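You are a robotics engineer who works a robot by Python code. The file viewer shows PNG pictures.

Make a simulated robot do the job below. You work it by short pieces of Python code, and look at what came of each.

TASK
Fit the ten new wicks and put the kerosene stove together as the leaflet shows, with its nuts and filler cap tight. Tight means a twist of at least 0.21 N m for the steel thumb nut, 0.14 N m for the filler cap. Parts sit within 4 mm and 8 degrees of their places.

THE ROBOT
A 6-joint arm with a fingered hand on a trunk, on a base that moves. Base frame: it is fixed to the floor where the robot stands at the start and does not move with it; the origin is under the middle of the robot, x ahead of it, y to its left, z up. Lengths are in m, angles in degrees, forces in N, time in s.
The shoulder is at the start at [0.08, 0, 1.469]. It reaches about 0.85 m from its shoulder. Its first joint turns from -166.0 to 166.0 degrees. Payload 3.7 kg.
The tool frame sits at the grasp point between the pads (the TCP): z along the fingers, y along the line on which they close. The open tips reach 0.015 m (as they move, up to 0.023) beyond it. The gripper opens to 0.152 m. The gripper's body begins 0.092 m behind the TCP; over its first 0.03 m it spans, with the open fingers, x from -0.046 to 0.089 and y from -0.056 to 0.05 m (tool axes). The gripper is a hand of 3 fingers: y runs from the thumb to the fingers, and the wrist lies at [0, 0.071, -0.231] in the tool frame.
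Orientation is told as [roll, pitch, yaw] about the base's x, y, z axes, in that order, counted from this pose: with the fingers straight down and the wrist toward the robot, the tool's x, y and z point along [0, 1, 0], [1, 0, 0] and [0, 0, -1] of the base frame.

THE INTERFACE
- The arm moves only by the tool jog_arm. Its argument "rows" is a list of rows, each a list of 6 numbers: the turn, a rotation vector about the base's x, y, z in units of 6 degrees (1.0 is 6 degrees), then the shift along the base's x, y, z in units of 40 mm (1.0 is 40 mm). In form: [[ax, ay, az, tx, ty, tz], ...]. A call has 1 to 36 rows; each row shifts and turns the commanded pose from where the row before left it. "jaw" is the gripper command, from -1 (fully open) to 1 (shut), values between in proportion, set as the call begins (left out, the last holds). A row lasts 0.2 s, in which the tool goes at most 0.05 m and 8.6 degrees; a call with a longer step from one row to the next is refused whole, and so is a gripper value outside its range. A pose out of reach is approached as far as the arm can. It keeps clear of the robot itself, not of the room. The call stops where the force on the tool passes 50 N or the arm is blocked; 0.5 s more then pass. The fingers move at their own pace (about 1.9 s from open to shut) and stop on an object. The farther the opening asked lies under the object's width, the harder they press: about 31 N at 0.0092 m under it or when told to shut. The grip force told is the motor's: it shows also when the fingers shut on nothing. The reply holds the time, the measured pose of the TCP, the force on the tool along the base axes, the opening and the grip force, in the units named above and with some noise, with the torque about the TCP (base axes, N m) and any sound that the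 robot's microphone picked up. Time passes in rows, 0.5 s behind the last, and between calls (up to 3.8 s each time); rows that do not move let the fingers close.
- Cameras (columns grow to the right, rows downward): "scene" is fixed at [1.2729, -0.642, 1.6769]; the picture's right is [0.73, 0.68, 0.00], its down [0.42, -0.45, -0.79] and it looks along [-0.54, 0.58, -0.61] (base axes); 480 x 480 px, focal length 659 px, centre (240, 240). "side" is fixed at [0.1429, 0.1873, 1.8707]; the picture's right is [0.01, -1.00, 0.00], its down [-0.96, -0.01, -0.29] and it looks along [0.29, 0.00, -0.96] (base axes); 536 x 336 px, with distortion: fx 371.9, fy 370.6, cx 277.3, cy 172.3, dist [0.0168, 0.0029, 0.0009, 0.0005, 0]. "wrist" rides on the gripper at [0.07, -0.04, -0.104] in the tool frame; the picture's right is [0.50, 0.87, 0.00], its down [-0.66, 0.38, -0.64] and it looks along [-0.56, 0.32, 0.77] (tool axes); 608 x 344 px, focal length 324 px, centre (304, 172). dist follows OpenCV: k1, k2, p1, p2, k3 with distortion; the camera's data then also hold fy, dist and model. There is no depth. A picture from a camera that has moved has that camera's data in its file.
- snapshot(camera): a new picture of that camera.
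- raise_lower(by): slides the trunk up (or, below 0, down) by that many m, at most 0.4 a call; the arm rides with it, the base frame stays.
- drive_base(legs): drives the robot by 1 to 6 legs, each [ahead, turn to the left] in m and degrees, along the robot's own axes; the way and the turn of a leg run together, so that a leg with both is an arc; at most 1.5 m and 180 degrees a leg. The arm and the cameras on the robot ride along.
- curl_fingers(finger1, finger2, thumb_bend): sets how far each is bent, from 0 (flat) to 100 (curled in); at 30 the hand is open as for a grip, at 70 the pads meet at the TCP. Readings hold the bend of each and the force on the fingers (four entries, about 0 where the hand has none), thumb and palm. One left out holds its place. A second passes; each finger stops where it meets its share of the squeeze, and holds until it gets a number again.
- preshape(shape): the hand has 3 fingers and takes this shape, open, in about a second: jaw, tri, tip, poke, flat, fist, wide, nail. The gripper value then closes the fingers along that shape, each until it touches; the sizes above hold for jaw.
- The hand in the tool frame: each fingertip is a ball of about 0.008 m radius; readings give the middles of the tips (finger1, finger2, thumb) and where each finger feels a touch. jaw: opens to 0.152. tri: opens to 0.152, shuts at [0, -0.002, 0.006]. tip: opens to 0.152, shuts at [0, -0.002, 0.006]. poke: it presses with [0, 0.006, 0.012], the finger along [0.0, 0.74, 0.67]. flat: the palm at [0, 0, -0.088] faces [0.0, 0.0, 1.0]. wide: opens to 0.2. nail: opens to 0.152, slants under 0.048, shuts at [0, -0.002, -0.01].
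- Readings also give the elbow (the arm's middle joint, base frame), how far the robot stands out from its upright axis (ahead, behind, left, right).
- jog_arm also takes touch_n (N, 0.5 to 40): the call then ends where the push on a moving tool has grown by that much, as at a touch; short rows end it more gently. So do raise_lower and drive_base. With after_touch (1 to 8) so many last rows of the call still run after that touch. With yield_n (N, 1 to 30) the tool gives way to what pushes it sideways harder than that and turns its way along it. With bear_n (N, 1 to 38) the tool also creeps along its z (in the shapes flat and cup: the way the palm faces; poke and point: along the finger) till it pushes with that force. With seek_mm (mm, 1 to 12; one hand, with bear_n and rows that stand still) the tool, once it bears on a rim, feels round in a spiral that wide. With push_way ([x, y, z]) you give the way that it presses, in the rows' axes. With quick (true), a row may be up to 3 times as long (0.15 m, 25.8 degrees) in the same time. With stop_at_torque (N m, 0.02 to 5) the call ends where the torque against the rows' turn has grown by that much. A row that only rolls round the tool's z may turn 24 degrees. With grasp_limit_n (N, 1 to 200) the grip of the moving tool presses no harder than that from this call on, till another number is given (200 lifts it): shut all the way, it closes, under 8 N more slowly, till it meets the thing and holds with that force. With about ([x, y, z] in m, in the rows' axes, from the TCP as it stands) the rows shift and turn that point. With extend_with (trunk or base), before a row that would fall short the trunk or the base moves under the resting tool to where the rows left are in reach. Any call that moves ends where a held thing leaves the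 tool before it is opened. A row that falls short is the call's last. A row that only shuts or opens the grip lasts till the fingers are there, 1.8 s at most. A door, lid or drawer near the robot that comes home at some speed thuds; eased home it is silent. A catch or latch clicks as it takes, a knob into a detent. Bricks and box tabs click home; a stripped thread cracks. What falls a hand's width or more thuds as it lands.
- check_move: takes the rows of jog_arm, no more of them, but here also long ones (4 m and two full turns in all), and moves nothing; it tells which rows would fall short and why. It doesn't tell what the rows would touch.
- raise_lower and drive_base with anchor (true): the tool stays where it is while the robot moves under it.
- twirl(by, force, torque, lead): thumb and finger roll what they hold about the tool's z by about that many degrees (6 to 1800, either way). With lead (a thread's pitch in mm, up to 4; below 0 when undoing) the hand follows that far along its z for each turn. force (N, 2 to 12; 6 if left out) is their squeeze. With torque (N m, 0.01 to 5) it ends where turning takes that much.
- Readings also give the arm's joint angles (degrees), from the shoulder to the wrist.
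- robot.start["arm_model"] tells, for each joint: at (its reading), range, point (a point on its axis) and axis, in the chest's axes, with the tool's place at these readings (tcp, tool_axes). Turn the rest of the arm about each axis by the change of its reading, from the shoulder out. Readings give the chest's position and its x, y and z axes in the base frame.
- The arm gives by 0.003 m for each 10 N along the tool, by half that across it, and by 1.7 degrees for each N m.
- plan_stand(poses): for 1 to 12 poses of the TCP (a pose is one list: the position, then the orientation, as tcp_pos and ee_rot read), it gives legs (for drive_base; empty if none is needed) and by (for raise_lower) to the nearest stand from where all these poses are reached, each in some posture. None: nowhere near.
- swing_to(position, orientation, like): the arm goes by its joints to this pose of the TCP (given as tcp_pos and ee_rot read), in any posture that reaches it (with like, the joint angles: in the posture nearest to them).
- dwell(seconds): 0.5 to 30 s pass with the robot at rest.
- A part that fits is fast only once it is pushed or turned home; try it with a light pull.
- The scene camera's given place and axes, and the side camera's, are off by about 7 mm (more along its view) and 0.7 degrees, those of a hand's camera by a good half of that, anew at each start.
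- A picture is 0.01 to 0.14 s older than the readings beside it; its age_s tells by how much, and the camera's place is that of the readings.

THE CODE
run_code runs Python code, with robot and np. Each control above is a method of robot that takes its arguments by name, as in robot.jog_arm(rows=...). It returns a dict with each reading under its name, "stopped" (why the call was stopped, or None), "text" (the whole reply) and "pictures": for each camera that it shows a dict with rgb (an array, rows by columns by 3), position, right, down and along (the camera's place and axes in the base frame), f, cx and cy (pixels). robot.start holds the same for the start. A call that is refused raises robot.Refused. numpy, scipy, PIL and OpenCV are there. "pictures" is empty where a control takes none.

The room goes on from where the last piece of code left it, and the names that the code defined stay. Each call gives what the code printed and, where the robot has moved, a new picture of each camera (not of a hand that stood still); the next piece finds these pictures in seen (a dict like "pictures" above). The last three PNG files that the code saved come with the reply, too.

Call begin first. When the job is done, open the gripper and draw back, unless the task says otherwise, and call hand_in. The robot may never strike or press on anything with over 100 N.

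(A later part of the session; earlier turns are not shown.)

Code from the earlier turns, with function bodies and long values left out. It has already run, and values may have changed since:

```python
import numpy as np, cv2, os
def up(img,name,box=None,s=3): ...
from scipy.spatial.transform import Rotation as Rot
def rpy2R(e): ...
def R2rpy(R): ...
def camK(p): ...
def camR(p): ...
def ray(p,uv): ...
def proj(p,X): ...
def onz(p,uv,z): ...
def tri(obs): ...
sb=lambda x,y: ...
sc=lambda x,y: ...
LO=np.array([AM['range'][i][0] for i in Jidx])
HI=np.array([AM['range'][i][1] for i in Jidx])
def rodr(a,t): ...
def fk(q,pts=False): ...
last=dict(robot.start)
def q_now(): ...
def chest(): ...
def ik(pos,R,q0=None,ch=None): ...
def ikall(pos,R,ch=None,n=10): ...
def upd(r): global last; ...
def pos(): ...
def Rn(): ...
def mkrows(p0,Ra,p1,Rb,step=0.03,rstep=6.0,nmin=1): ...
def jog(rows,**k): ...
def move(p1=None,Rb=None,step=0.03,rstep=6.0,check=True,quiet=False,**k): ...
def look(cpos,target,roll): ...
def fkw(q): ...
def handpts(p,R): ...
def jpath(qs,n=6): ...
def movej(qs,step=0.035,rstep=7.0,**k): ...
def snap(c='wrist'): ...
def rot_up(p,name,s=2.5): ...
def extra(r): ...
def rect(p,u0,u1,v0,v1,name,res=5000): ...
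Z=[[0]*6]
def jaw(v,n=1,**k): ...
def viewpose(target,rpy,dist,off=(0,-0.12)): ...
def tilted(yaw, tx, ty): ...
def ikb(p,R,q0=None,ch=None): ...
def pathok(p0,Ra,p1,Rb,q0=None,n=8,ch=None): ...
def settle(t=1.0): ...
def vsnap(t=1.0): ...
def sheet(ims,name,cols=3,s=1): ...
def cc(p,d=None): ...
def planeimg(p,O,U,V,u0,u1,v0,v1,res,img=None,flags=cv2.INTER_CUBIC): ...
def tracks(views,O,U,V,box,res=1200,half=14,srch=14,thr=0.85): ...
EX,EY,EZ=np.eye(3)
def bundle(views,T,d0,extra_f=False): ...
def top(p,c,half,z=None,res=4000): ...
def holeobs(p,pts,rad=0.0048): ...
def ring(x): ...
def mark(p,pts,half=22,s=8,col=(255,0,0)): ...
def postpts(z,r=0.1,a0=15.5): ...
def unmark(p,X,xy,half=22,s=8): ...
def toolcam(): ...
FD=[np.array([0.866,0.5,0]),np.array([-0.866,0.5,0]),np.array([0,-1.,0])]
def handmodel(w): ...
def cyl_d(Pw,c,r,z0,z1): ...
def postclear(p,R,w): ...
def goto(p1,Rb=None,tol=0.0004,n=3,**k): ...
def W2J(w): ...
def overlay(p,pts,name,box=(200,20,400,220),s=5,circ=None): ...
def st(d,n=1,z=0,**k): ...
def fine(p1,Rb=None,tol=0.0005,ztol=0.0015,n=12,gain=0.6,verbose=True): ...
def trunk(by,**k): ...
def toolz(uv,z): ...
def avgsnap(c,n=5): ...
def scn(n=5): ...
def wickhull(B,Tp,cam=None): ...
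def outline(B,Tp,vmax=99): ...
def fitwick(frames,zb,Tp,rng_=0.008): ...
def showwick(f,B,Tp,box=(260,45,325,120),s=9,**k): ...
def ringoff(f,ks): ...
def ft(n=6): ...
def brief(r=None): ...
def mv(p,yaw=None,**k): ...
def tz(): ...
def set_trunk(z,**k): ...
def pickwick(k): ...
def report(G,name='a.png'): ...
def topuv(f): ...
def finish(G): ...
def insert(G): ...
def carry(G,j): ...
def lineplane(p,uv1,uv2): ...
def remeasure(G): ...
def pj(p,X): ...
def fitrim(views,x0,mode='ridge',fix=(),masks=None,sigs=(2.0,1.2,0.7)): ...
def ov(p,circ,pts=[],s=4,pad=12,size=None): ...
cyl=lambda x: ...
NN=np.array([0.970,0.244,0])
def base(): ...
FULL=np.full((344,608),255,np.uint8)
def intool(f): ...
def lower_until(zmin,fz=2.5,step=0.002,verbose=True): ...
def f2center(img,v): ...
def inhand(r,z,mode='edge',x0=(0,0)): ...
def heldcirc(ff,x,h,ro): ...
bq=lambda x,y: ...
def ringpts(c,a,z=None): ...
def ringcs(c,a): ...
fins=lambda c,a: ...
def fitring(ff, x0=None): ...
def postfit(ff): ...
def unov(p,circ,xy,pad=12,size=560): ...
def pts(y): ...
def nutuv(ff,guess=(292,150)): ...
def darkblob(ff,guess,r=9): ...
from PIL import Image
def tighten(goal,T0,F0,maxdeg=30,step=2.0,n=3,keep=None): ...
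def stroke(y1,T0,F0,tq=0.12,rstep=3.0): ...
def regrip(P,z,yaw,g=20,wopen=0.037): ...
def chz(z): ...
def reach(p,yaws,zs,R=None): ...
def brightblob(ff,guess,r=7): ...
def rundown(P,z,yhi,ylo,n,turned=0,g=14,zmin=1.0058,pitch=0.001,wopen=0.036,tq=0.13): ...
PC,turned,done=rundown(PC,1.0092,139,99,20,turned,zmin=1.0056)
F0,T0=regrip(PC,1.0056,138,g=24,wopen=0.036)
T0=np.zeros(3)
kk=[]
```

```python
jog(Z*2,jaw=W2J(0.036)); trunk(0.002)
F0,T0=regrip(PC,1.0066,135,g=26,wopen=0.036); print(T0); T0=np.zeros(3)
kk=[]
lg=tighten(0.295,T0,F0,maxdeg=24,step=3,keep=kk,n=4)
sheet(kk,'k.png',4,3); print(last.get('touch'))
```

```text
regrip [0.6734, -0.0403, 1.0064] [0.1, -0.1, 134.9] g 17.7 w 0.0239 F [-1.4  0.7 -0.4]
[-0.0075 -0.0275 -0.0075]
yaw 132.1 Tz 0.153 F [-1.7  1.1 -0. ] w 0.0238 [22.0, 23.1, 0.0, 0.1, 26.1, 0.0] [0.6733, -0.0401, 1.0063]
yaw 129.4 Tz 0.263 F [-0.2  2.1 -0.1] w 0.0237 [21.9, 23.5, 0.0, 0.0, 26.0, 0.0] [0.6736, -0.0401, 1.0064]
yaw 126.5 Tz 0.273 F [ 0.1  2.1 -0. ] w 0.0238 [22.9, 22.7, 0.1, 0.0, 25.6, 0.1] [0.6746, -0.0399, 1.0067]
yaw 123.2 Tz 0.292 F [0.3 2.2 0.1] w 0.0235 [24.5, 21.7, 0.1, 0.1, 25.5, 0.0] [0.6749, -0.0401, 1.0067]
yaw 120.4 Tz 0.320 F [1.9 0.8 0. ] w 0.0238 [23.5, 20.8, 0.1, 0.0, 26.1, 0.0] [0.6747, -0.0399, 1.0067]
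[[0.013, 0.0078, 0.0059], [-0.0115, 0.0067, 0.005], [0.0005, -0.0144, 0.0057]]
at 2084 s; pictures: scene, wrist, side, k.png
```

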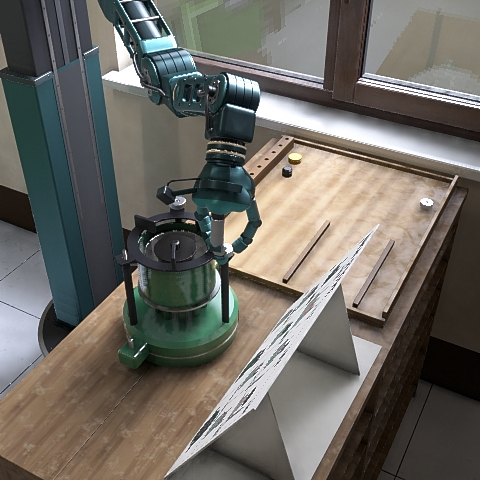

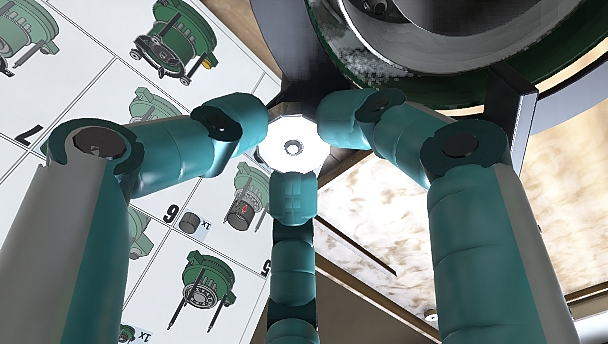

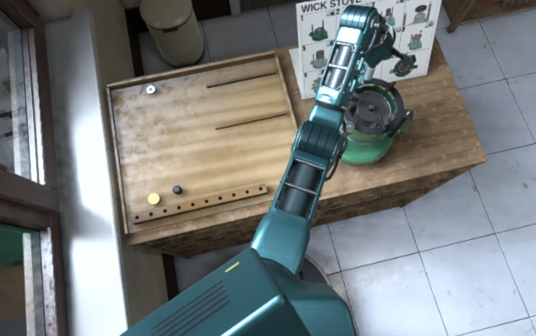

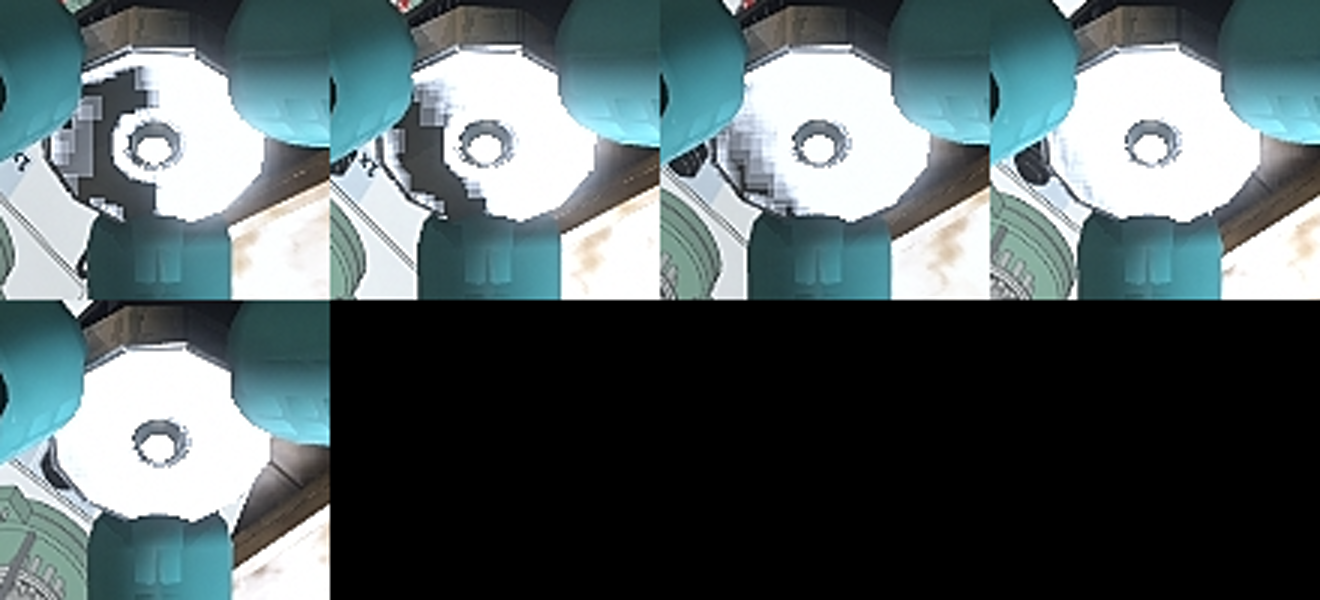

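```python
jog(Z*2,jaw=W2J(0.040)); settle(0.5); brief()
trunk(0.02); trunk(0.045)
PA=np.array([0.5158,0.0008])
mv([0.58,-0.015,1.07],130); upd(robot.raise_lower(by=1.47-tz(),anchor=True)); brief()
mv([*PA,1.045],130); fine([*PA,1.045],rpy2R([0,0,130]))
f=cc(vsnap(0.7)); x=fitrim([f],[*PA,1.0035,0.0138],'edge',fix=(2,3),masks=[FULL],sigs=(1.5,0.8)); print(x)
Image.fromarray(ov(f,[(x[:3],x[3])],[x[:3]],size=500)).save('k.png')
```

```text
t 2086.3 pos [0.6747, -0.0401, 1.007] rot [0.1, -0.3, 119.9] F [0.05, -0.34, -0.07] T [0.04, -0.01, 0.01] w 0.0412 g 0.0 q [33, 61, 51, -25, -80, -142]
t 2092.0 pos [0.5796, -0.0164, 1.0695] rot [-0.2, 0.2, 129.7] F [-0.2, -0.8, 0.5] T [0.0, 0.01, 0.01] w 0.0412 g 0.0 q [36, 34, 85, -18, -82, -154]
  fine err [0. 0. 1.] it 9
[0.5154 0.0022 1.0035 0.0138]
at 2099 s; pictures: scene, wrist, side, k.png
```

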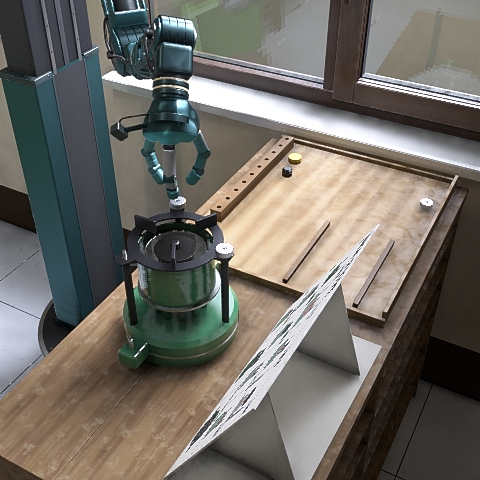

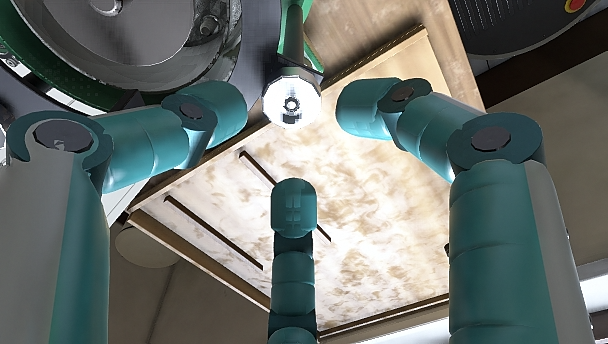

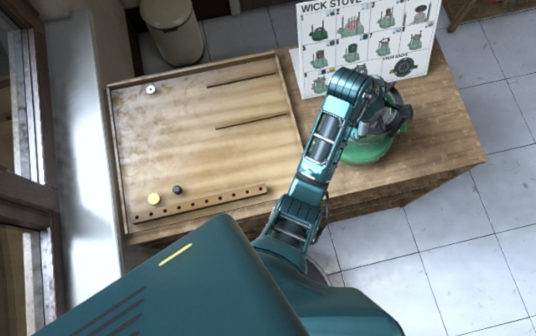

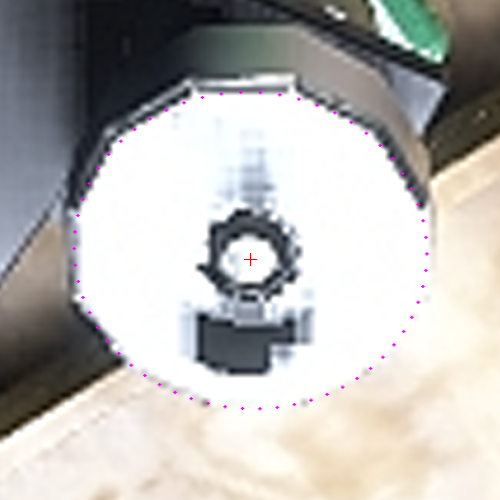

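```python
PA=np.array([0.5156,0.0015])
trunk(1.0066-pos()[2])
F0,T0=regrip(PA,1.0064,135,g=24,wopen=0.037); T0=np.zeros(3)
kk=[]
lg=tighten(0.295,T0,F0,maxdeg=66,step=6,keep=kk,n=3)
sheet(kk,'k.png',4,3); print(last.get('touch'))
```

```text
regrip [0.5157, 0.0023, 1.0058] [-0.3, -0.3, 135.3] g 23.8 w 0.0245 F [-0.7  0.2  0.5]
yaw 129.2 Tz 0.013 F [-1.7  0.7  0. ] w 0.0245 [20.1, 20.2, 0.0, 0.1, 24.4, 0.0] [0.5158, 0.0024, 1.0059]
yaw 123.2 Tz 0.013 F [-1.4  1.1 -0.2] w 0.0243 [20.0, 19.8, 0.1, 0.1, 24.5, 0.1] [0.5159, 0.0025, 1.0059]
yaw 117.1 Tz 0.023 F [-1.7  3.6 -0.8] w 0.024 [20.2, 20.3, 0.0, 0.0, 23.4, 0.0] [0.516, 0.0024, 1.006]
yaw 111.4 Tz 0.033 F [-0.2  2.8 -0.3] w 0.0243 [18.7, 19.8, 0.0, 0.1, 23.5, 0.1] [0.5161, 0.0025, 1.006]
yaw 105.4 Tz 0.033 F [ 0.2  2.5 -0.1] w 0.0244 [18.9, 20.1, 0.0, 0.0, 23.9, 0.0] [0.5161, 0.0026, 1.006]
yaw 99.3 Tz 0.043 F [ 0.5  2.9 -0.4] w 0.0243 [19.3, 20.4, 0.0, 0.0, 24.7, 0.1] [0.5162, 0.0026, 1.0059]
yaw 93.1 Tz 0.077 F [ 0.1  2.8 -0.2] w 0.0243 [19.3, 19.9, 0.1, 0.1, 24.4, 0.0] [0.5152, 0.0019, 1.0065]
yaw 87.4 Tz 0.063 F [ 0.6  2.9 -0.1] w 0.0242 [19.2, 20.1, 0.1, 0.0, 24.6, 0.0] [0.5153, 0.002, 1.0065]
yaw 81.1 Tz 0.060 F [ 0.4  2.5 -0.2] w 0.0245 [18.9, 19.6, 0.1, 0.1, 24.0, 0.0] [0.5155, 0.002, 1.0065]
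yaw 75.3 Tz 0.087 F [-0.2  2.8 -0. ] w 0.0245 [18.5, 19.6, 0.1, 0.0, 23.8, 0.1] [0.5157, 0.002, 1.0065]
yaw 69.2 Tz 0.113 F [ 0.7  2.7 -1.8] w 0.0245 [18.3, 19.5, 0.1, 0.0, 23.5, 0.1] [0.5163, 0.0028, 1.0062]
[[0.0115, 0.0062, 0.0049], [-0.0128, 0.0062, 0.0057], [0.0001, -0.0153, 0.0061]]
at 2133 s; pictures: scene, wrist, side, k.png
```

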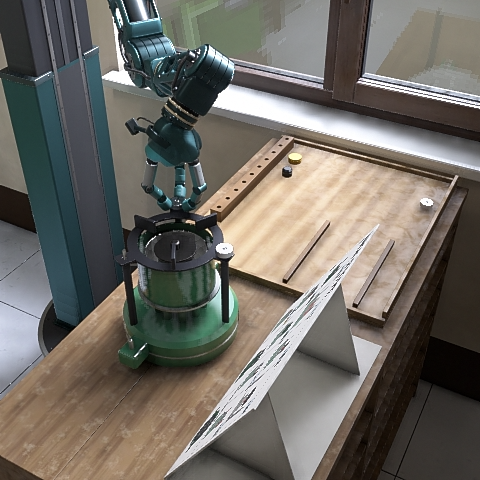

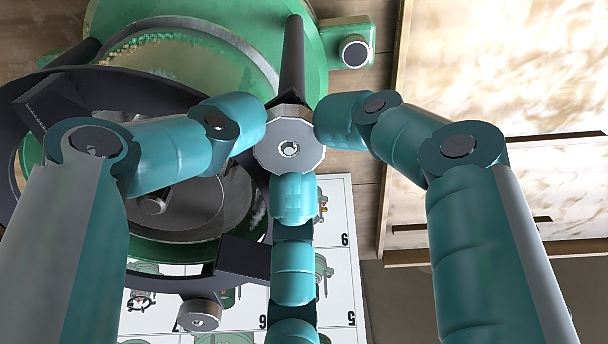

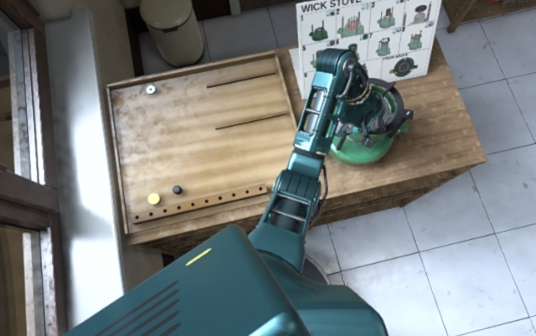

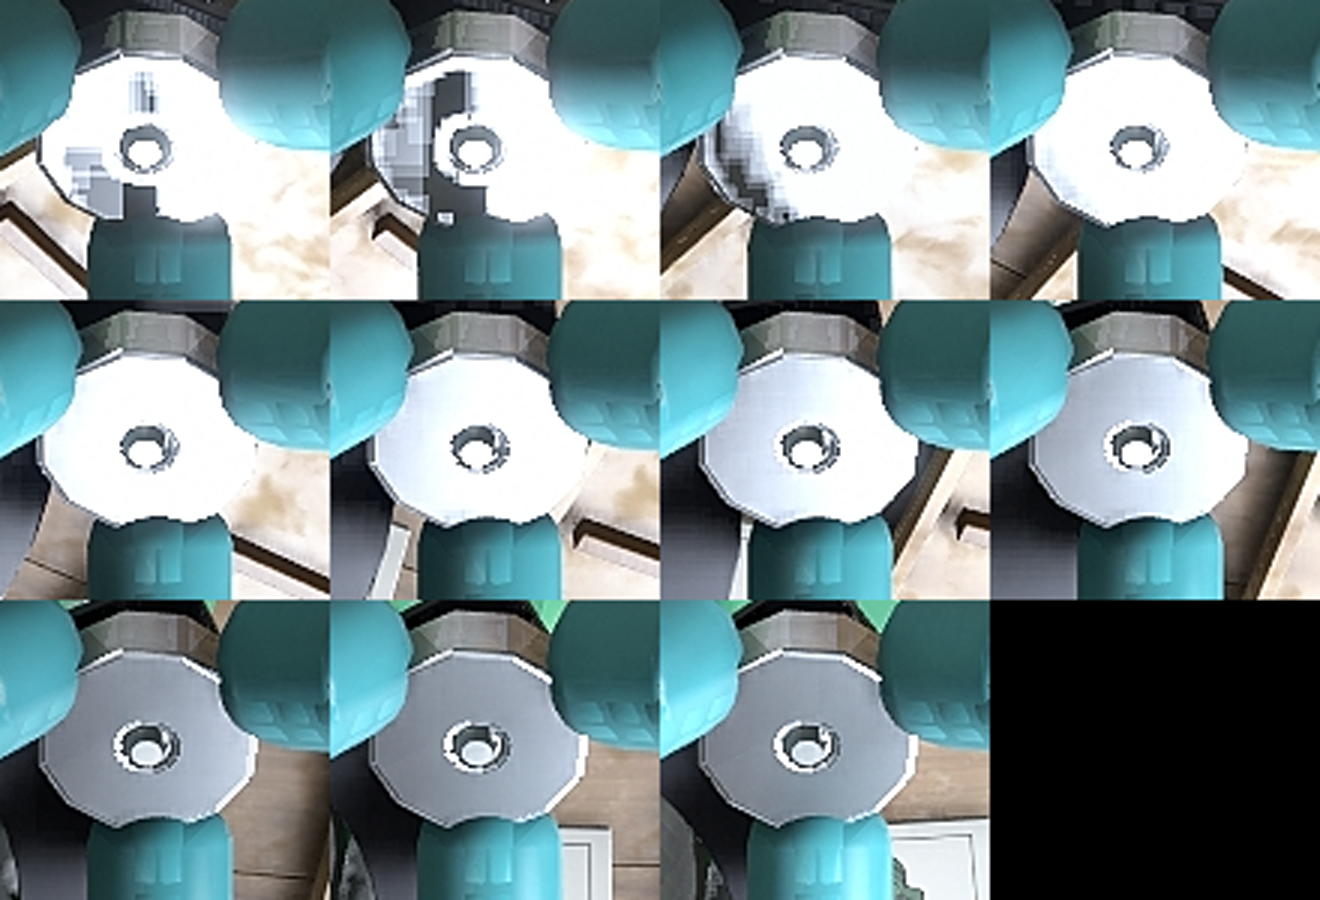

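```python
PA=np.array([0.5157,0.0022])
F0,T0=regrip(PA,1.0064,135,g=26,wopen=0.037); T0=np.zeros(3)
kk=[]
lg=tighten(0.295,T0,F0,maxdeg=66,step=6,keep=kk,n=3)
if lg[-1]<0.295:
    F0,T0=regrip(PA,1.0064,130,g=26,wopen=0.037); T0=np.zeros(3)
    lg=tighten(0.295,T0,F0,maxdeg=44,step=4,keep=kk,n=4)
sheet(kk,'k.png',5,2.5); print(last.get('touch'))
```

```text
regrip [0.5152, 0.0026, 1.0061] [-0.2, 0.2, 134.8] g 25.7 w 0.0274 F [-2.1 -1.1  0.1]
yaw 129.1 Tz 0.083 F [-2.4 -0.7 -1.8] w 0.0277 [21.2, 23.9, 0.1, 0.0, 20.8, 0.0] [0.5153, 0.0027, 1.0063]
yaw 123.3 Tz 0.133 F [-2.5 -1.1  0.1] w 0.0278 [22.1, 25.1, 0.0, 0.1, 21.3, 0.0] [0.5153, 0.003, 1.0061]
yaw 117.2 Tz 0.147 F [-1.9  0.5  0. ] w 0.0275 [21.8, 25.0, 0.0, 0.1, 20.1, 0.0] [0.5154, 0.0032, 1.0063]
yaw 111.1 Tz 0.137 F [-1.3  1.2 -0.1] w 0.0274 [21.8, 25.4, 0.1, 0.0, 19.6, 0.0] [0.5159, 0.0027, 1.0057]
yaw 105.0 Tz 0.163 F [-2.4  2.4 -0.2] w 0.0274 [21.8, 25.1, 0.1, 0.0, 19.2, 0.0] [0.5162, 0.0029, 1.0058]
yaw 99.1 Tz 0.177 F [-2.   2.6 -0.1] w 0.0275 [22.0, 25.2, 0.1, 0.1, 20.7, 0.1] [0.5169, 0.0028, 1.0055]
yaw 93.2 Tz 0.187 F [-1.5  3.9  0.1] w 0.0276 [22.2, 25.4, 0.0, 0.0, 20.7, 0.0] [0.517, 0.0029, 1.0055]
yaw 87.0 Tz 0.120 F [-0.1  3.6  0.1] w 0.0276 [19.6, 24.6, 0.0, 0.0, 22.2, 0.0] [0.5171, 0.0044, 1.0066]
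yaw 81.5 Tz 0.207 F [3.  6.1 0. ] w 0.0281 [19.9, 23.7, 0.1, 0.0, 23.9, 0.0] [0.5179, 0.0056, 1.0056]
yaw 75.5 Tz 0.207 F [3.1 5.2 0.1] w 0.0283 [20.3, 23.2, 0.0, 0.1, 26.0, 0.0] [0.5178, 0.0045, 1.0054]
yaw 69.5 Tz 0.247 F [2.4 4.1 0.1] w 0.0286 [20.8, 22.5, 0.1, 0.1, 28.1, 0.1] [0.518, 0.0041, 1.0053]
 regrip [0.5184, 0.0014, 1.0042] [0.2, 0.1, 130.1] g 25.6 w 0.0254 F [ 0.4 -2.7 -0.1]
yaw 126.4 Tz 0.188 F [ 0.6 -1.9 -0. ] w 0.0257 [22.5, 25.4, 0.1, 0.0, 22.0, 0.1] [0.5181, 0.0014, 1.0041]
yaw 122.6 Tz 0.255 F [-1.  -0.7 -0. ] w 0.0257 [23.4, 26.8, 0.0, 0.0, 21.2, 0.1] [0.5181, 0.0013, 1.0042]
yaw 118.8 Tz 0.262 F [ 0.6 -1.7 -0.2] w 0.0254 [23.1, 27.2, 0.0, 0.0, 21.5, 0.1] [0.5179, 0.0015, 1.0041]
yaw 114.5 Tz 0.208 F [ 0.7 -1.5  0. ] w 0.0256 [22.3, 27.3, 0.0, 0.0, 21.8, 0.0] [0.5178, 0.0015, 1.0041]
yaw 110.7 Tz 0.307 F [-1.1  0.4 -0.3] w 0.0253 [22.0, 26.9, 0.0, 0.1, 21.7, 0.0] [0.5178, 0.0017, 1.0042]
[[0.0117, 0.0085, 0.0048], [-0.0128, 0.0073, 0.005], [-0.0004, -0.0148, 0.0058]]
at 2211 s; pictures: scene, wrist, side, k.png
```

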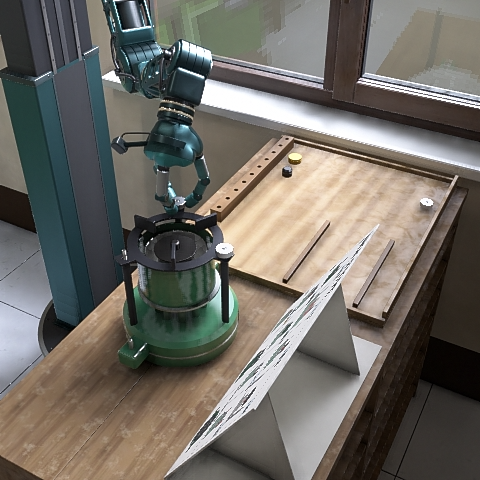

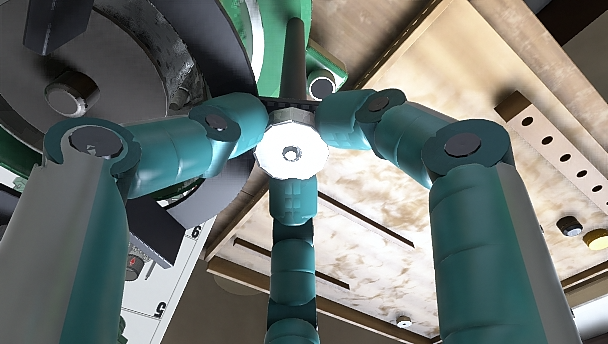

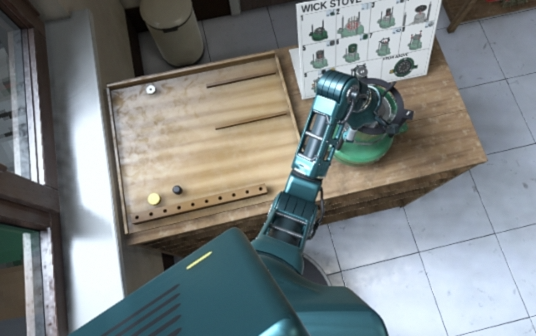

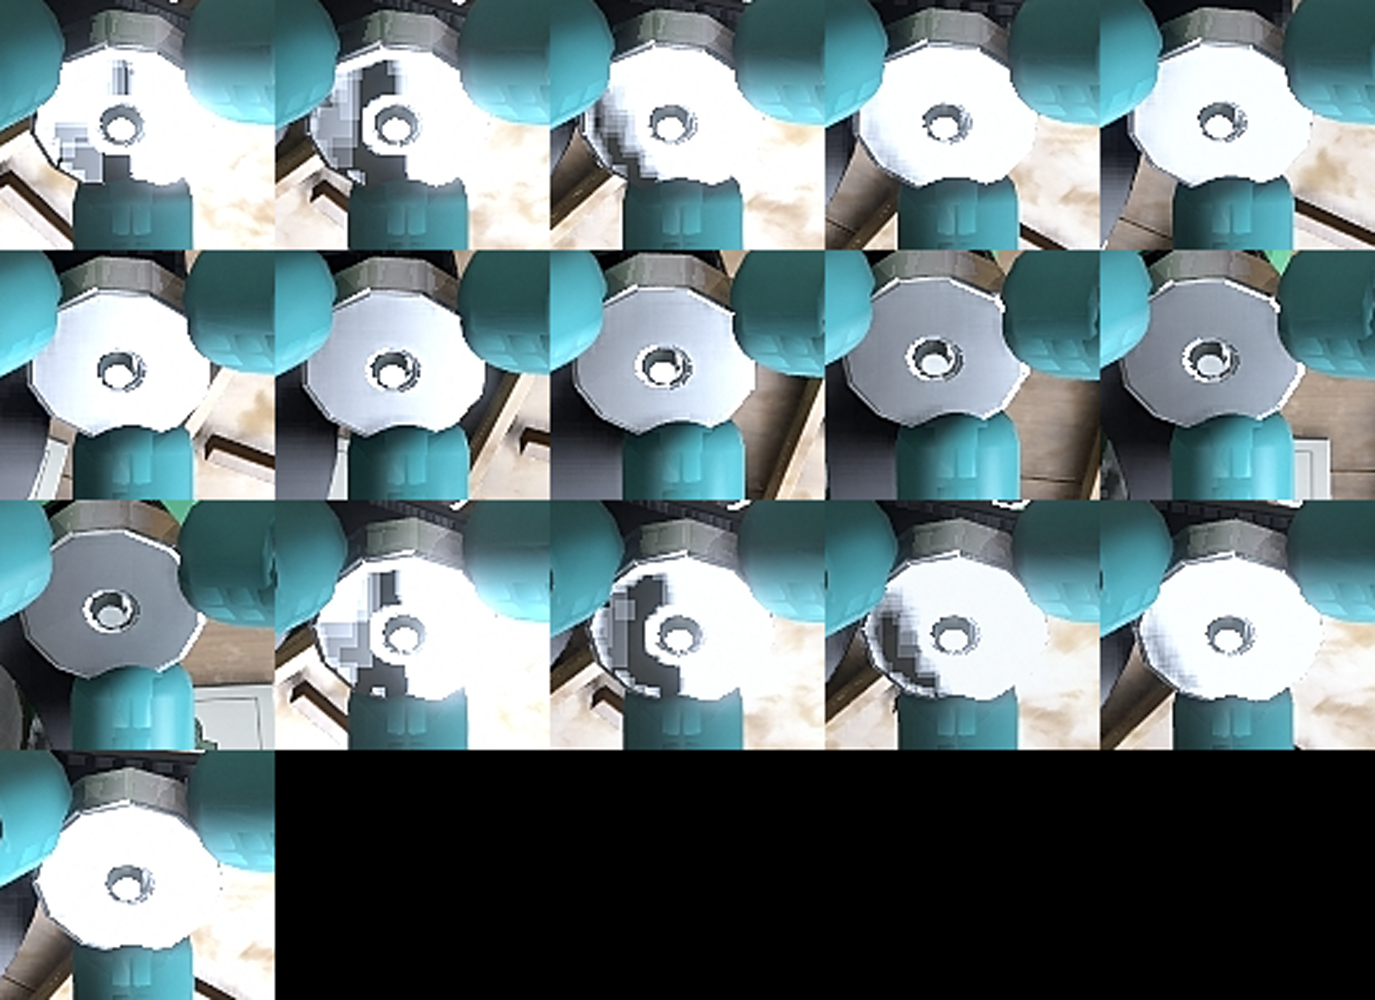

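```python
jog(Z*2,jaw=W2J(0.038)); settle(0.5); brief()
trunk(0.02); mv(pos()+[0,0,0.05],125); brief(); print(tz())
def Rt(yaw,th,az=None):
    az=yaw+180 if az is None else az
    ax=np.array([np.sin(np.radians(az)),-np.cos(np.radians(az)),0])
    return Rot.from_rotvec(ax*np.radians(th)).as_matrix()@rpy2R([0,0,yaw])
print(Rt(197,17)[:,2])
for th in [13,15,17,19]:
    print('tilt',th); reach([0.7245-0.006*np.sin(np.radians(th)),0.5895,0.805],[186,190,194,198],[1.05,1.10,1.15],R=lambda y:Rt(y,th))
print(LO,HI)
```

```text
t 2213.2 pos [0.5165, 0.0014, 1.004] rot [0.2, 0.0, 110.1] F [-0.13, 0.31, 0.22] T [-0.01, 0.01, -0.05] w 0.0385 g 0.1 q [34, 24, 96, -30, -91, -138]
t 2215.1 pos [0.5159, 0.0011, 1.0759] rot [0.1, 0.1, 125.0] F [-1.1, -0.4, 1.0] T [0.0, 0.01, 0.0] w 0.0385 g 0.1 q [36, 26, 105, -21, -95, -155]
1.4502
[ 0.2796  0.0855 -0.9563]
tilt 13
trunk 1.05:  186:x0.065 190:x0.052 194:x0.041 198:x0.031
trunk 1.10:  186:x0.084 190:x0.071 194:x0.060 198:x0.050
trunk 1.15:  186:x0.120 190:x0.106 194:x0.095 198:x0.086
tilt 15
trunk 1.05:  186:x0.044 190:x0.030 194:x0.018 198:x0.008
trunk 1.10:  186:x0.065 190:x0.050 194:x0.038 198:x0.027
trunk 1.15:  186:x0.101 190:x0.087 194:x0.074 198:x0.064
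tilt 17
trunk 1.05:  186:x0.024 190:x0.008 194:(-21,76,21,-25,-45,-149) 198:(-20,73,27,-18,-46,-157)
trunk 1.10:  186:x0.045 190:x0.030 194:x0.016 198:x0.005
trunk 1.15:  186:x0.083 190:x0.067 194:x0.054 198:x0.043
tilt 19
trunk 1.05:  186:x0.004 190:(-22,73,26,-30,-48,-144) 194:(-21,71,31,-24,-48,-151) 198:(-20,69,35,-18,-48,-158)
trunk 1.10:  186:x0.027 190:x0.010 194:(-21,71,21,-29,-39,-144) 198:(-20,68,27,-22,-40,-153)
trunk 1.15:  186:x0.066 190:x0.049 194:x0.034 198:x0.022
[-164.  -66.    2. -164. -115. -172.] [164. 124. 147. 164.  55. 172.]
at 2215 s; pictures: scene, wrist, side
```

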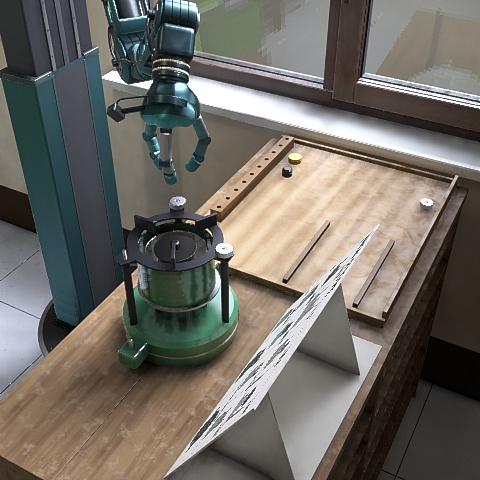

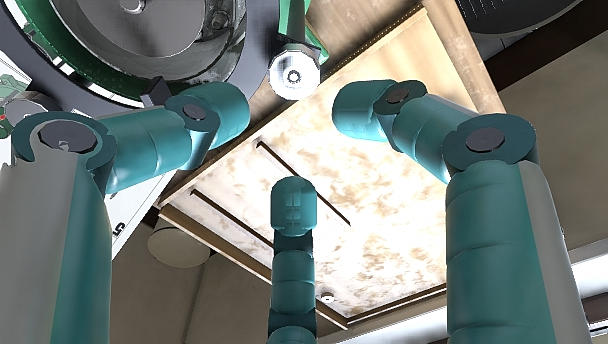

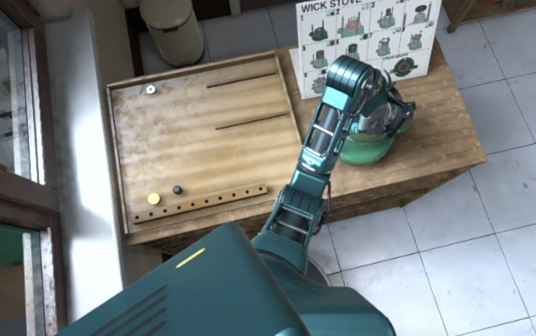

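```python
for th in [12,13,14,15,16,17]:
    print('tilt',th); reach([0.7245-0.006*np.sin(np.radians(th)),0.5895,0.805],[200,204,208],[0.98,1.01,1.04],R=lambda y:Rt(y,th))
print(robot.start['arm_model']); print(last['elbow'],last['chest position'],last['joint angles'])
```

```text
tilt 12
trunk 0.98:  200:x0.039 204:x0.034 208:x0.040
trunk 1.01:  200:x0.036 204:x0.030 208:x0.035
trunk 1.04:  200:x0.038 204:x0.033 208:x0.034
tilt 13
trunk 0.98:  200:x0.026 204:x0.021 208:x0.029
trunk 1.01:  200:x0.023 204:x0.018 208:x0.024
trunk 1.04:  200:x0.026 204:x0.020 208:x0.023
tilt 14
trunk 0.98:  200:x0.014 204:x0.008 208:x0.020
trunk 1.01:  200:x0.011 204:x0.005 208:x0.015
trunk 1.04:  200:x0.014 204:x0.008 208:x0.013
tilt 15
trunk 0.98:  200:x0.001 204:(-18,83,21,-9,-50,-168) 208:x0.013
trunk 1.01:  200:(-19,82,17,-15,-46,-161) 204:(-18,79,23,-9,-48,-168) 208:x0.008
trunk 1.04:  200:x0.001 204:(-18,77,21,-10,-44,-167) 208:x0.004
tilt 16
trunk 0.98:  200:(-19,81,25,-14,-52,-163) 204:(-18,80,28,-9,-53,-169) 208:x0.015
trunk 1.01:  200:(-19,78,26,-14,-50,-162) 204:(-18,76,29,-9,-51,-168) 208:x0.031
trunk 1.04:  200:(-19,75,25,-15,-46,-161) 204:(-18,74,28,-10,-47,-168) 208:x0.025
tilt 17
trunk 0.98:  200:(-19,78,30,-14,-54,-163) 204:(-18,77,33,-9,-54,-169) 208:x0.038
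trunk 1.01:  200:(-19,75,31,-14,-52,-163) 204:(-18,74,33,-9,-52,-169) 208:x0.034
trunk 1.04:  200:(-19,73,30,-15,-48,-161) 204:(-18,72,32,-10,-48,-168) 208:x0.028
{'at': [0.24, 7.43, 0.0, 66.46, -0.19, -113.78, -0.3], 'range': [[-164.0, 164.0], [-66.0, 124.0], [0.0, 0.0], [2.0, 147.0], [-164.0, 164.0], [-115.0, 55.0], [-172.0, 172.0]], 'point': [[0.0789, -0.0006, 0.0984], [0.079, -0.0006, 0.0001], [0.0923, -0.0006, -0.1014], [0.1581, -0.0008, -0.3337], [0.2289, -0.001, -0.3906], [0.3999, -0.0017, -0.4399], [0.3551, -0.0017, -0.4936]], 'axis': [[0.0007, 0.0004, -1.0], [-0.0041, -1.0, -0.0004], [0.0, 0.0, 0.0], [-0.0041, -1.0, -0.0004], [0.9609, -0.0038, -0.2768], [-0.0032, -1.0, 0.0027], [-0.6407, 0.0, -0.7678]], 'slides': [False, False, False, False, False, False, False], 'tcp': [0.3298, -0.0016, -0.6706], 'tool_axes': [[-0.0008, 1.0, 0.0006], [1.0, 0.0008, 0.0027], [0.0027, 0.0006, -1.0]]}
[0.2692, 0.1415, 1.156] [0.0217, 0.1895, 1.4502] [35.8, 26.3, 0.0, 104.7, -21.0, -95.4, -155.3]
at 2215 s; pictures: none, as the robot has not moved
```

```python
mv([0.58,0.50,1.075],175); brief()
trunk(-0.15)
upd(robot.raise_lower(by=1.13-tz(),anchor=True)); brief(); print(tz(),last['elbow'])
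R1=Rt(200,17)
mv([0.66,0.55,0.90],R1); brief(); print(last['elbow'])
fa=cc(vsnap(1.0))
overlay(fa,[[0.7245,0.5895,0.8045]],'w.png',(100,0,500,344),3);
```

```text
t 2219.1 pos [0.5818, 0.5009, 1.0729] rot [-0.1, 0.1, 174.7] F [0.2, -0.4, 0.1] T [0.02, 0.03, 0.0] w 0.0385 g 0.2 q [-22, 42, 74, -25, -84, -143]
t 2224.7 pos [0.5802, 0.4999, 0.9244] rot [-0.2, 0.1, 174.6] F [-0.7, -0.1, 0.6] T [0.03, 0.0, -0.03] w 0.0385 g 0.0 q [-22, 58, 81, -26, -105, -153]
1.1279 [0.348, 0.3897, 0.9791]
t 2226.2 pos [0.6601, 0.55, 0.8974] rot [-0.2, 16.8, -159.7] F [0.1, 0.2, 0.2] T [0.01, -0.02, 0.04] w 0.0385 g 0.1 q [-20, 55, 74, -12, -73, -169]
[0.3467, 0.375, 0.961]
at 2227 s; pictures: scene, wrist, side, w.png
```

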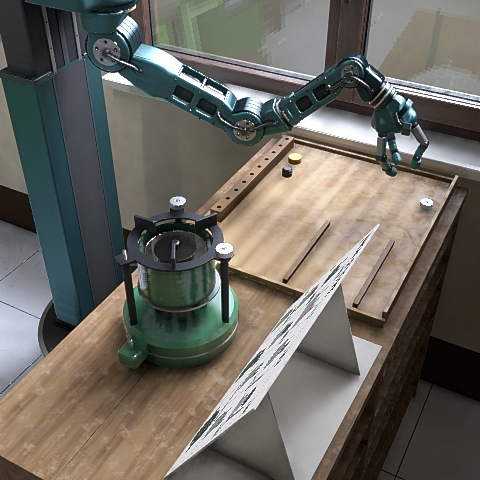

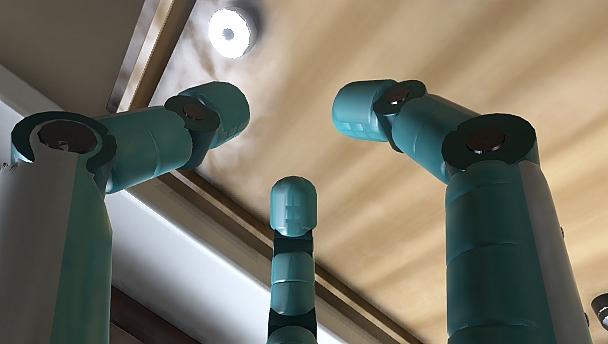

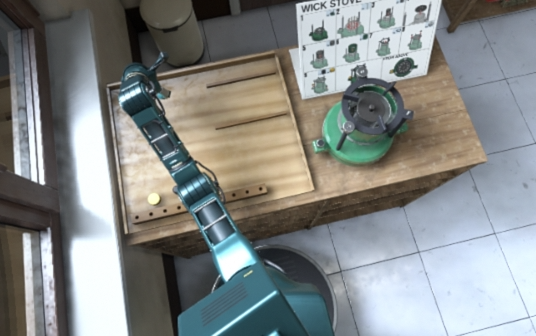

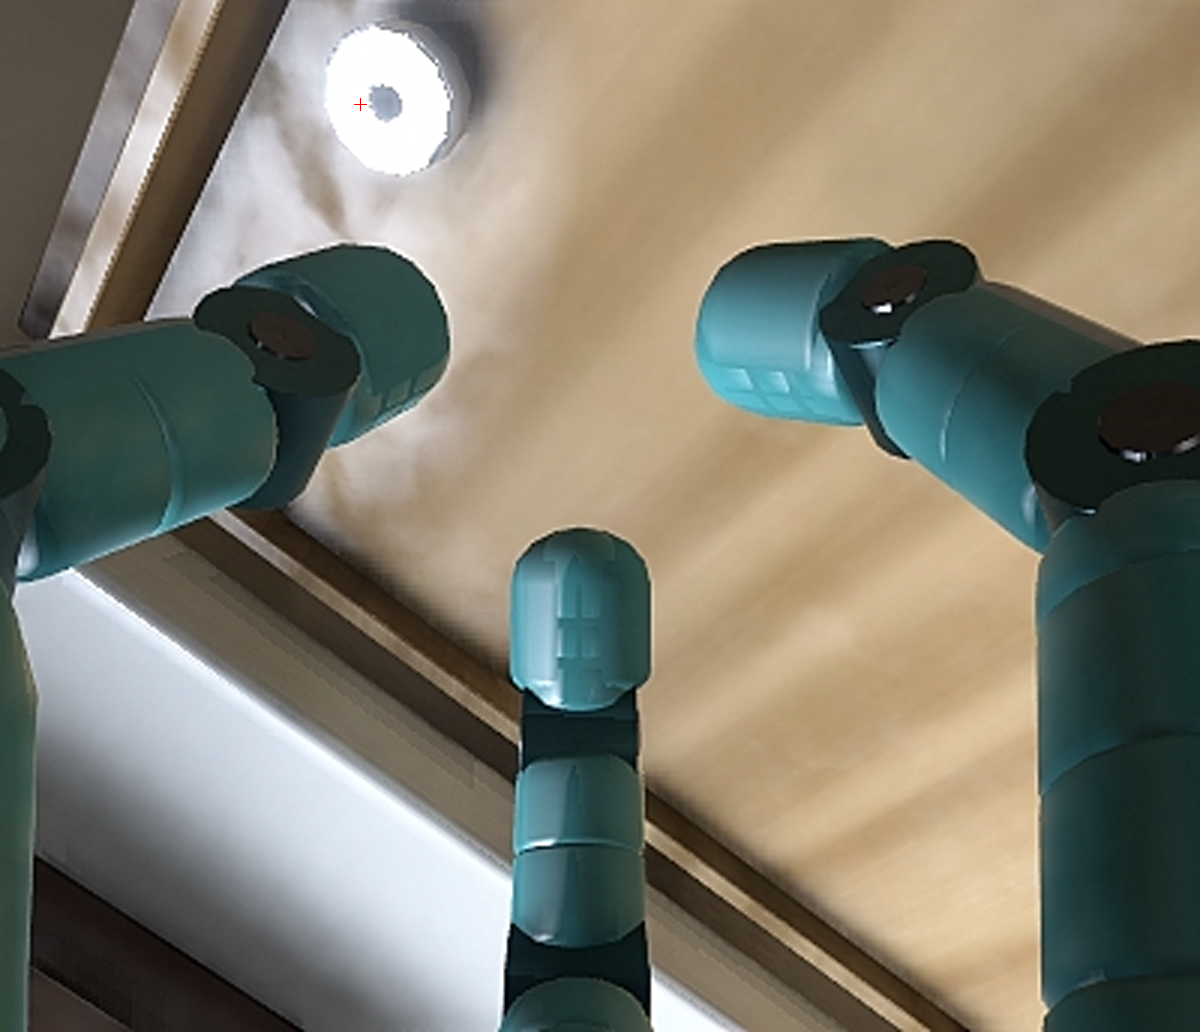

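```python
ua=np.array([385/3+100-0.33,103/3-0.33]); print(onz(fa,ua,0.8045))
NN3=np.r_[NN[:2],0]
for uv in [(290/3+100,0),(150/3+100,310/3)]: X=onz(fa,uv,0.785); print('rim foot',X,X@NN3)
for uv in [(222/3+100,0),(88/3+100,325/3)]:
    for z in (0.80,0.805): X=onz(fa,uv,z); print('rim top',X,X@NN3)
mv([0.70,0.575,0.885],R1); trunk(-0.02); fb=cc(vsnap(1.0)); brief(); print(tz())
g=pj(fb,[onz(fa,ua,0.8045)])[0]; ub=darkblob(fb,g,7)[0]; ua=darkblob(fa,ua,7)[0]; print(ua,ub,tri([(fa,ua),(fb,ub)]),onz(fb,ub,0.8045))
overlay(fb,[onz(fb,ub,0.8045)],'w.png',(100,0,500,344),3);
```

```text
[0.7213 0.5848 0.8045]
rim foot [0.7527 0.5973 0.785 ] 0.8759020796752586
rim foot [0.7291 0.6891 0.785 ] 0.8753704616782944
rim top [0.7577 0.6021 0.8   ] 0.8818848231196534
rim top [0.7559 0.5993 0.805 ] 0.8794616986736679
rim top [0.7342 0.6946 0.8   ] 0.8816242484258362
rim top [0.733  0.6894 0.805 ] 0.8792076100891786
t 2230.0 pos [0.6998, 0.5757, 0.8653] rot [0.3, 16.9, -160.2] F [-0.06, 0.04, -0.17] T [-0.02, 0.0, -0.02] w 0.0387 g 0.0 q [-20, 63, 52, -14, -60, -165]
1.1096
[227.9608  33.8235] [281.0966  78.7034] (array([0.7229, 0.5898, 0.7957]), [0.0006, 0.0006]) [0.7228 0.5866 0.8045]
at 2230 s; pictures: scene, wrist, side, w.png
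```

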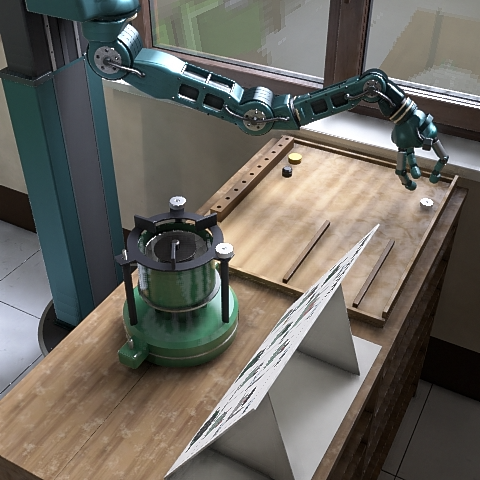

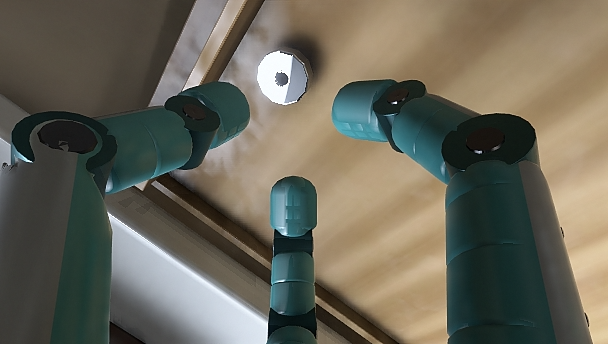

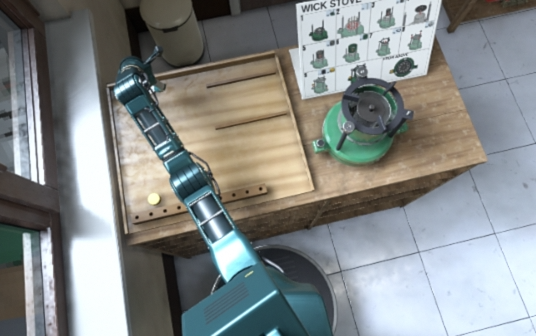

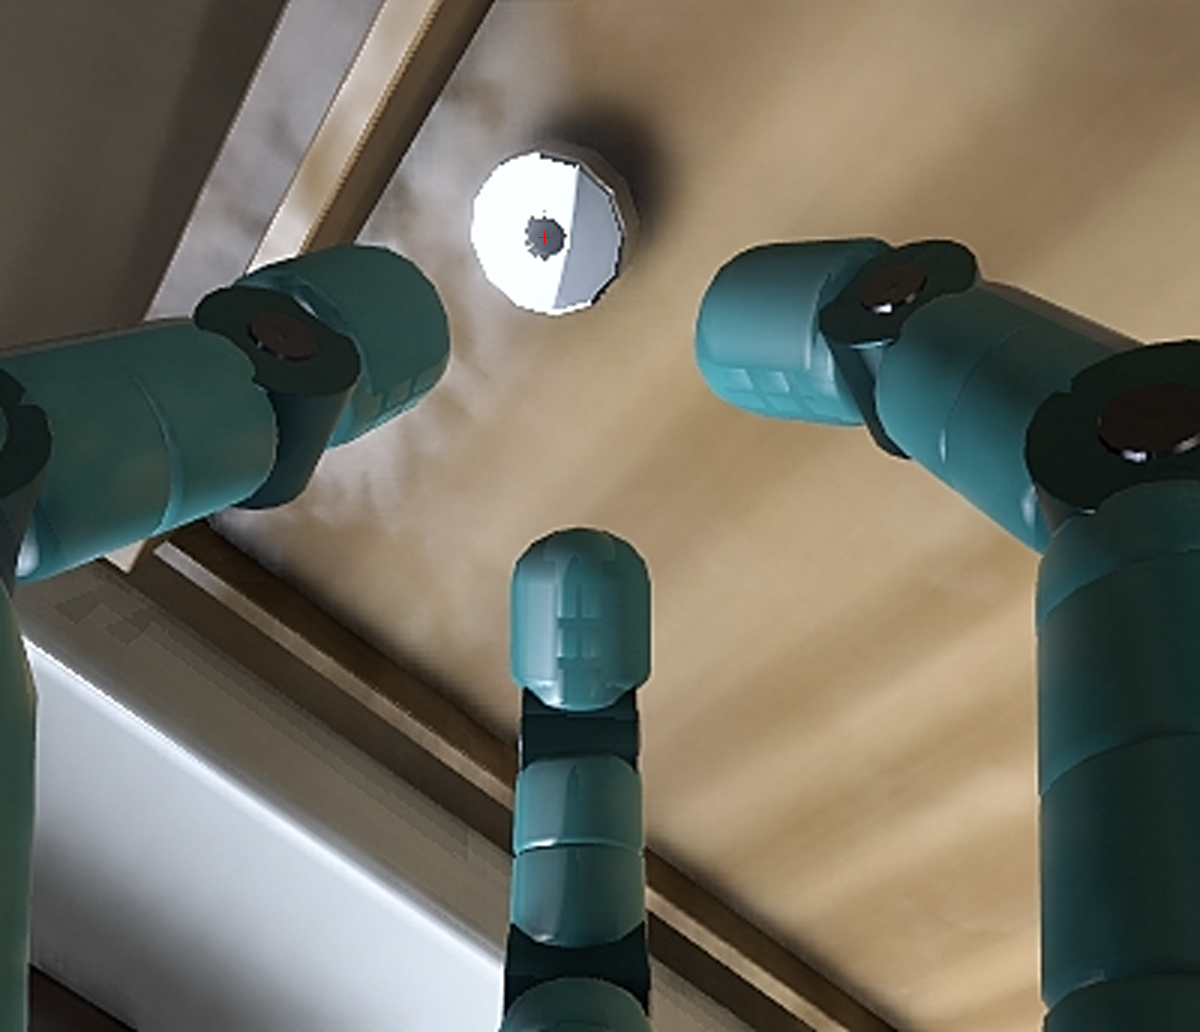

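```python
for uv in [(497/3+100,0),(352/3+100,243/3)]: X=onz(fb,uv,0.785); print('rim foot',X,X@NN3)
for uv in [(445/3+100,0),(305/3+100,248/3)]:
    print([ (z,round(onz(fb,uv,z)@NN3,4)) for z in (0.80,0.805,0.81,0.815)])
for uv in [(222/3+100,0),(88/3+100,325/3)]:
    print([ (z,round(onz(fa,uv,z)@NN3,4)) for z in (0.80,0.805,0.81,0.815)])
for uv in [(385/3+100,0),(245/3+100,275/3)]:
    print('outer',[ (z,round(onz(fb,uv,z)@NN3,4)) for z in (0.80,0.805,0.81,0.815)])
print('nut n',onz(fb,ub,0.8045)@NN3, onz(fb,ub,0.80)@NN3)
x=fitrim([fb],[0.7228,0.5866,0.8045,0.0138],'edge',fix=(3,),masks=[FULL],sigs=(1.5,0.8)); print(x)
x=fitrim([fa],[0.7215,0.585,0.8045,0.0138],'edge',fix=(3,),masks=[FULL],sigs=(1.5,0.8)); print(x)
N1=np.array([0.7232,0.5880,0.7995])
def clear1(p,R,w,rimz=0.809,rimn=0.877):
    H=handmodel(w);Pw=H[:,:3]@R.T+p; dn=rimn-Pw@NN3; dz=Pw[:,2]-rimz
    d=np.where(dn>0,np.where(dz>0,np.hypot(dn,dz),dn),np.where(dz>0,dz,np.maximum(dn,dz)))-H[:,3]
    return d.min(),(Pw[:,2]-H[:,3]-0.785).min()
for yaw in [150,160,170,200,225,235,245,254]:
    for th in np.arange(15,34,1.0):
        R=Rt(yaw,th,31); p=np.r_[N1[:2],0]-0.006*R[:,2]*[1,1,0]
        tips=np.array([0.023*d+0.006*EZ for d in FD])@R.T; p[2]=0.7955-tips[:,2].min()
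        q0=np.array([-20,70,35,-15 if yaw<210 else 15,-50,-150 if yaw<210 else 150.])
        q,e=ik(p,R,q0,chz(1.03))
        if e<1e-3 and q[2]>26:
            print(yaw,'tilt',th,np.round(q),'tips z',np.round(tips[:,2]+p[2],4),'clear shut',np.round(clear1(p,R,0.027),4),'open',np.round(clear1(p,R,0.037),4)); break
```

```text
rim foot [0.7592 0.5745 0.785 ] 0.8766070790582522
rim foot [0.7458 0.6307 0.785 ] 0.8772930260392178
[(0.8, np.float64(0.88)), (0.805, np.float64(0.8786)), (0.81, np.float64(0.8771)), (0.815, np.float64(0.8756))]
[(0.8, np.float64(0.8807)), (0.805, np.float64(0.8792)), (0.81, np.float64(0.8777)), (0.815, np.float64(0.8762))]
[(0.8, np.float64(0.8819)), (0.805, np.float64(0.8795)), (0.81, np.float64(0.877)), (0.815, np.float64(0.8746))]
[(0.8, np.float64(0.8816)), (0.805, np.float64(0.8792)), (0.81, np.float64(0.8768)), (0.815, np.float64(0.8744))]
outer [(0.8, np.float64(0.8886)), (0.805, np.float64(0.8869)), (0.81, np.float64(0.8852)), (0.815, np.float64(0.8834))]
outer [(0.8, np.float64(0.8885)), (0.805, np.float64(0.8868)), (0.81, np.float64(0.8851)), (0.815, np.float64(0.8833))]
nut n 0.8442852110590091 0.8446816115320118
[0.7229 0.587  0.8039 0.0138]
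[0.7215 0.5852 0.8035 0.0138]
150 tilt 25.0 [ -23.   75.   28.  -43.  -67. -100.] tips z [0.7955 0.8102 0.8099] clear shut [0.0077 0.0021] open [0.0051 0.    ]
160 tilt 22.0 [ -22.   76.   28.  -39.  -62. -111.] tips z [0.7955 0.8071 0.8094] clear shut [0.0047 0.0021] open [0.0019 0.0002]
170 tilt 20.0 [ -22.   74.   31.  -34.  -59. -124.] tips z [0.7955 0.8044 0.8089] clear shut [0.0024 0.002 ] open [-0.0006  0.0004]
200 tilt 15.0 [ -18.   75.   29.  -11.  -51. -164.] tips z [0.7955 0.7975 0.8052] clear shut [-0.0022  0.0018] open [-0.0048  0.0009]
225 tilt 15.0 [-16.  76.  28.  13. -51. 160.] tips z [0.798  0.7955 0.8054] clear shut [0.0013 0.0018] open [-0.0012  0.0009]
235 tilt 16.0 [-14.  76.  28.  22. -53. 146.] tips z [0.8    0.7955 0.8064] clear shut [0.0045 0.0018] open [0.0022 0.0007]
245 tilt 18.0 [-13.  75.  29.  29. -56. 133.] tips z [0.8024 0.7955 0.8078] clear shut [0.0085 0.0019] open [0.0065 0.0005]
254 tilt 20.0 [-13.  75.  29.  35. -59. 122.] tips z [0.8048 0.7955 0.8088] clear shut [0.0104 0.002 ] open [0.0087 0.0004]
at 2230 s; pictures: none, as the robot has not moved
```

```python
trunk(0.06); mv([0.60,0.51,0.925],185); trunk(0.10)
upd(robot.raise_lower(by=1.45-tz(),anchor=True)); brief(); print(tz())
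PW=np.array([0.101+0.46*np.cos(np.radians(25)),0.209+0.46*np.sin(np.radians(25)),1.0])
q=q_now(); out=[]
for y in range(180,-125,-15):
    q,e=ikb(PW,rpy2R([0,0,y]),q); out.append((y,np.round(q).astype(int).tolist(),round(e,4)))
for o in out: print(o)
```

```text
t 2237.5 pos [0.6011, 0.5098, 1.0258] rot [-0.3, 0.0, -175.0] F [-0.3, -0.9, 0.5] T [0.0, 0.0, -0.01] w 0.0387 g 0.1 q [-20, 43, 61, -19, -69, -149]
1.4506
(180, [-15, 20, 97, -19, -82, -154], 0.0)
(165, [-17, 22, 94, -28, -87, -139], 0.0)
(150, [-19, 24, 90, -35, -93, -126], 0.0)
(135, [-19, 27, 85, -40, -100, -113], 0.0)
(120, [-20, 30, 80, -42, -108, -100], 0.0)
(105, [-19, 34, 74, -42, -115, -88], 0.0)
(90, [-18, 39, 59, -38, -115, -73], 0.1294)
(75, [-17, 56, 24, -29, -115, -49], 0.1608)
(60, [-15, 66, 2, -20, -109, -30], 0.1242)
(45, [-13, 67, 2, -12, -111, -17], 0.1019)
(30, [-11, 67, 2, -3, -113, -4], 0.0916)
(15, [-9, 67, 2, 6, -112, 9], 0.0937)
(0, [-8, 67, 2, 15, -111, 22], 0.108)
(-15, [-6, 66, 2, 22, -108, 34], 0.1341)
(-30, [-4, 53, 31, 32, -115, 56], 0.1647)
(-45, [-3, 36, 66, 40, -115, 78], 0.0902)
(-60, [-2, 32, 76, 43, -113, 92], 0.0)
(-75, [-2, 29, 82, 42, -105, 105], 0.0)
(-90, [-2, 26, 87, 38, -98, 117], 0.0)
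(-105, [-3, 23, 92, 33, -91, 130], 0.0)
(-120, [-5, 21, 95, 25, -85, 144], 0.0)
at 2237 s; pictures: scene, wrist, side
```

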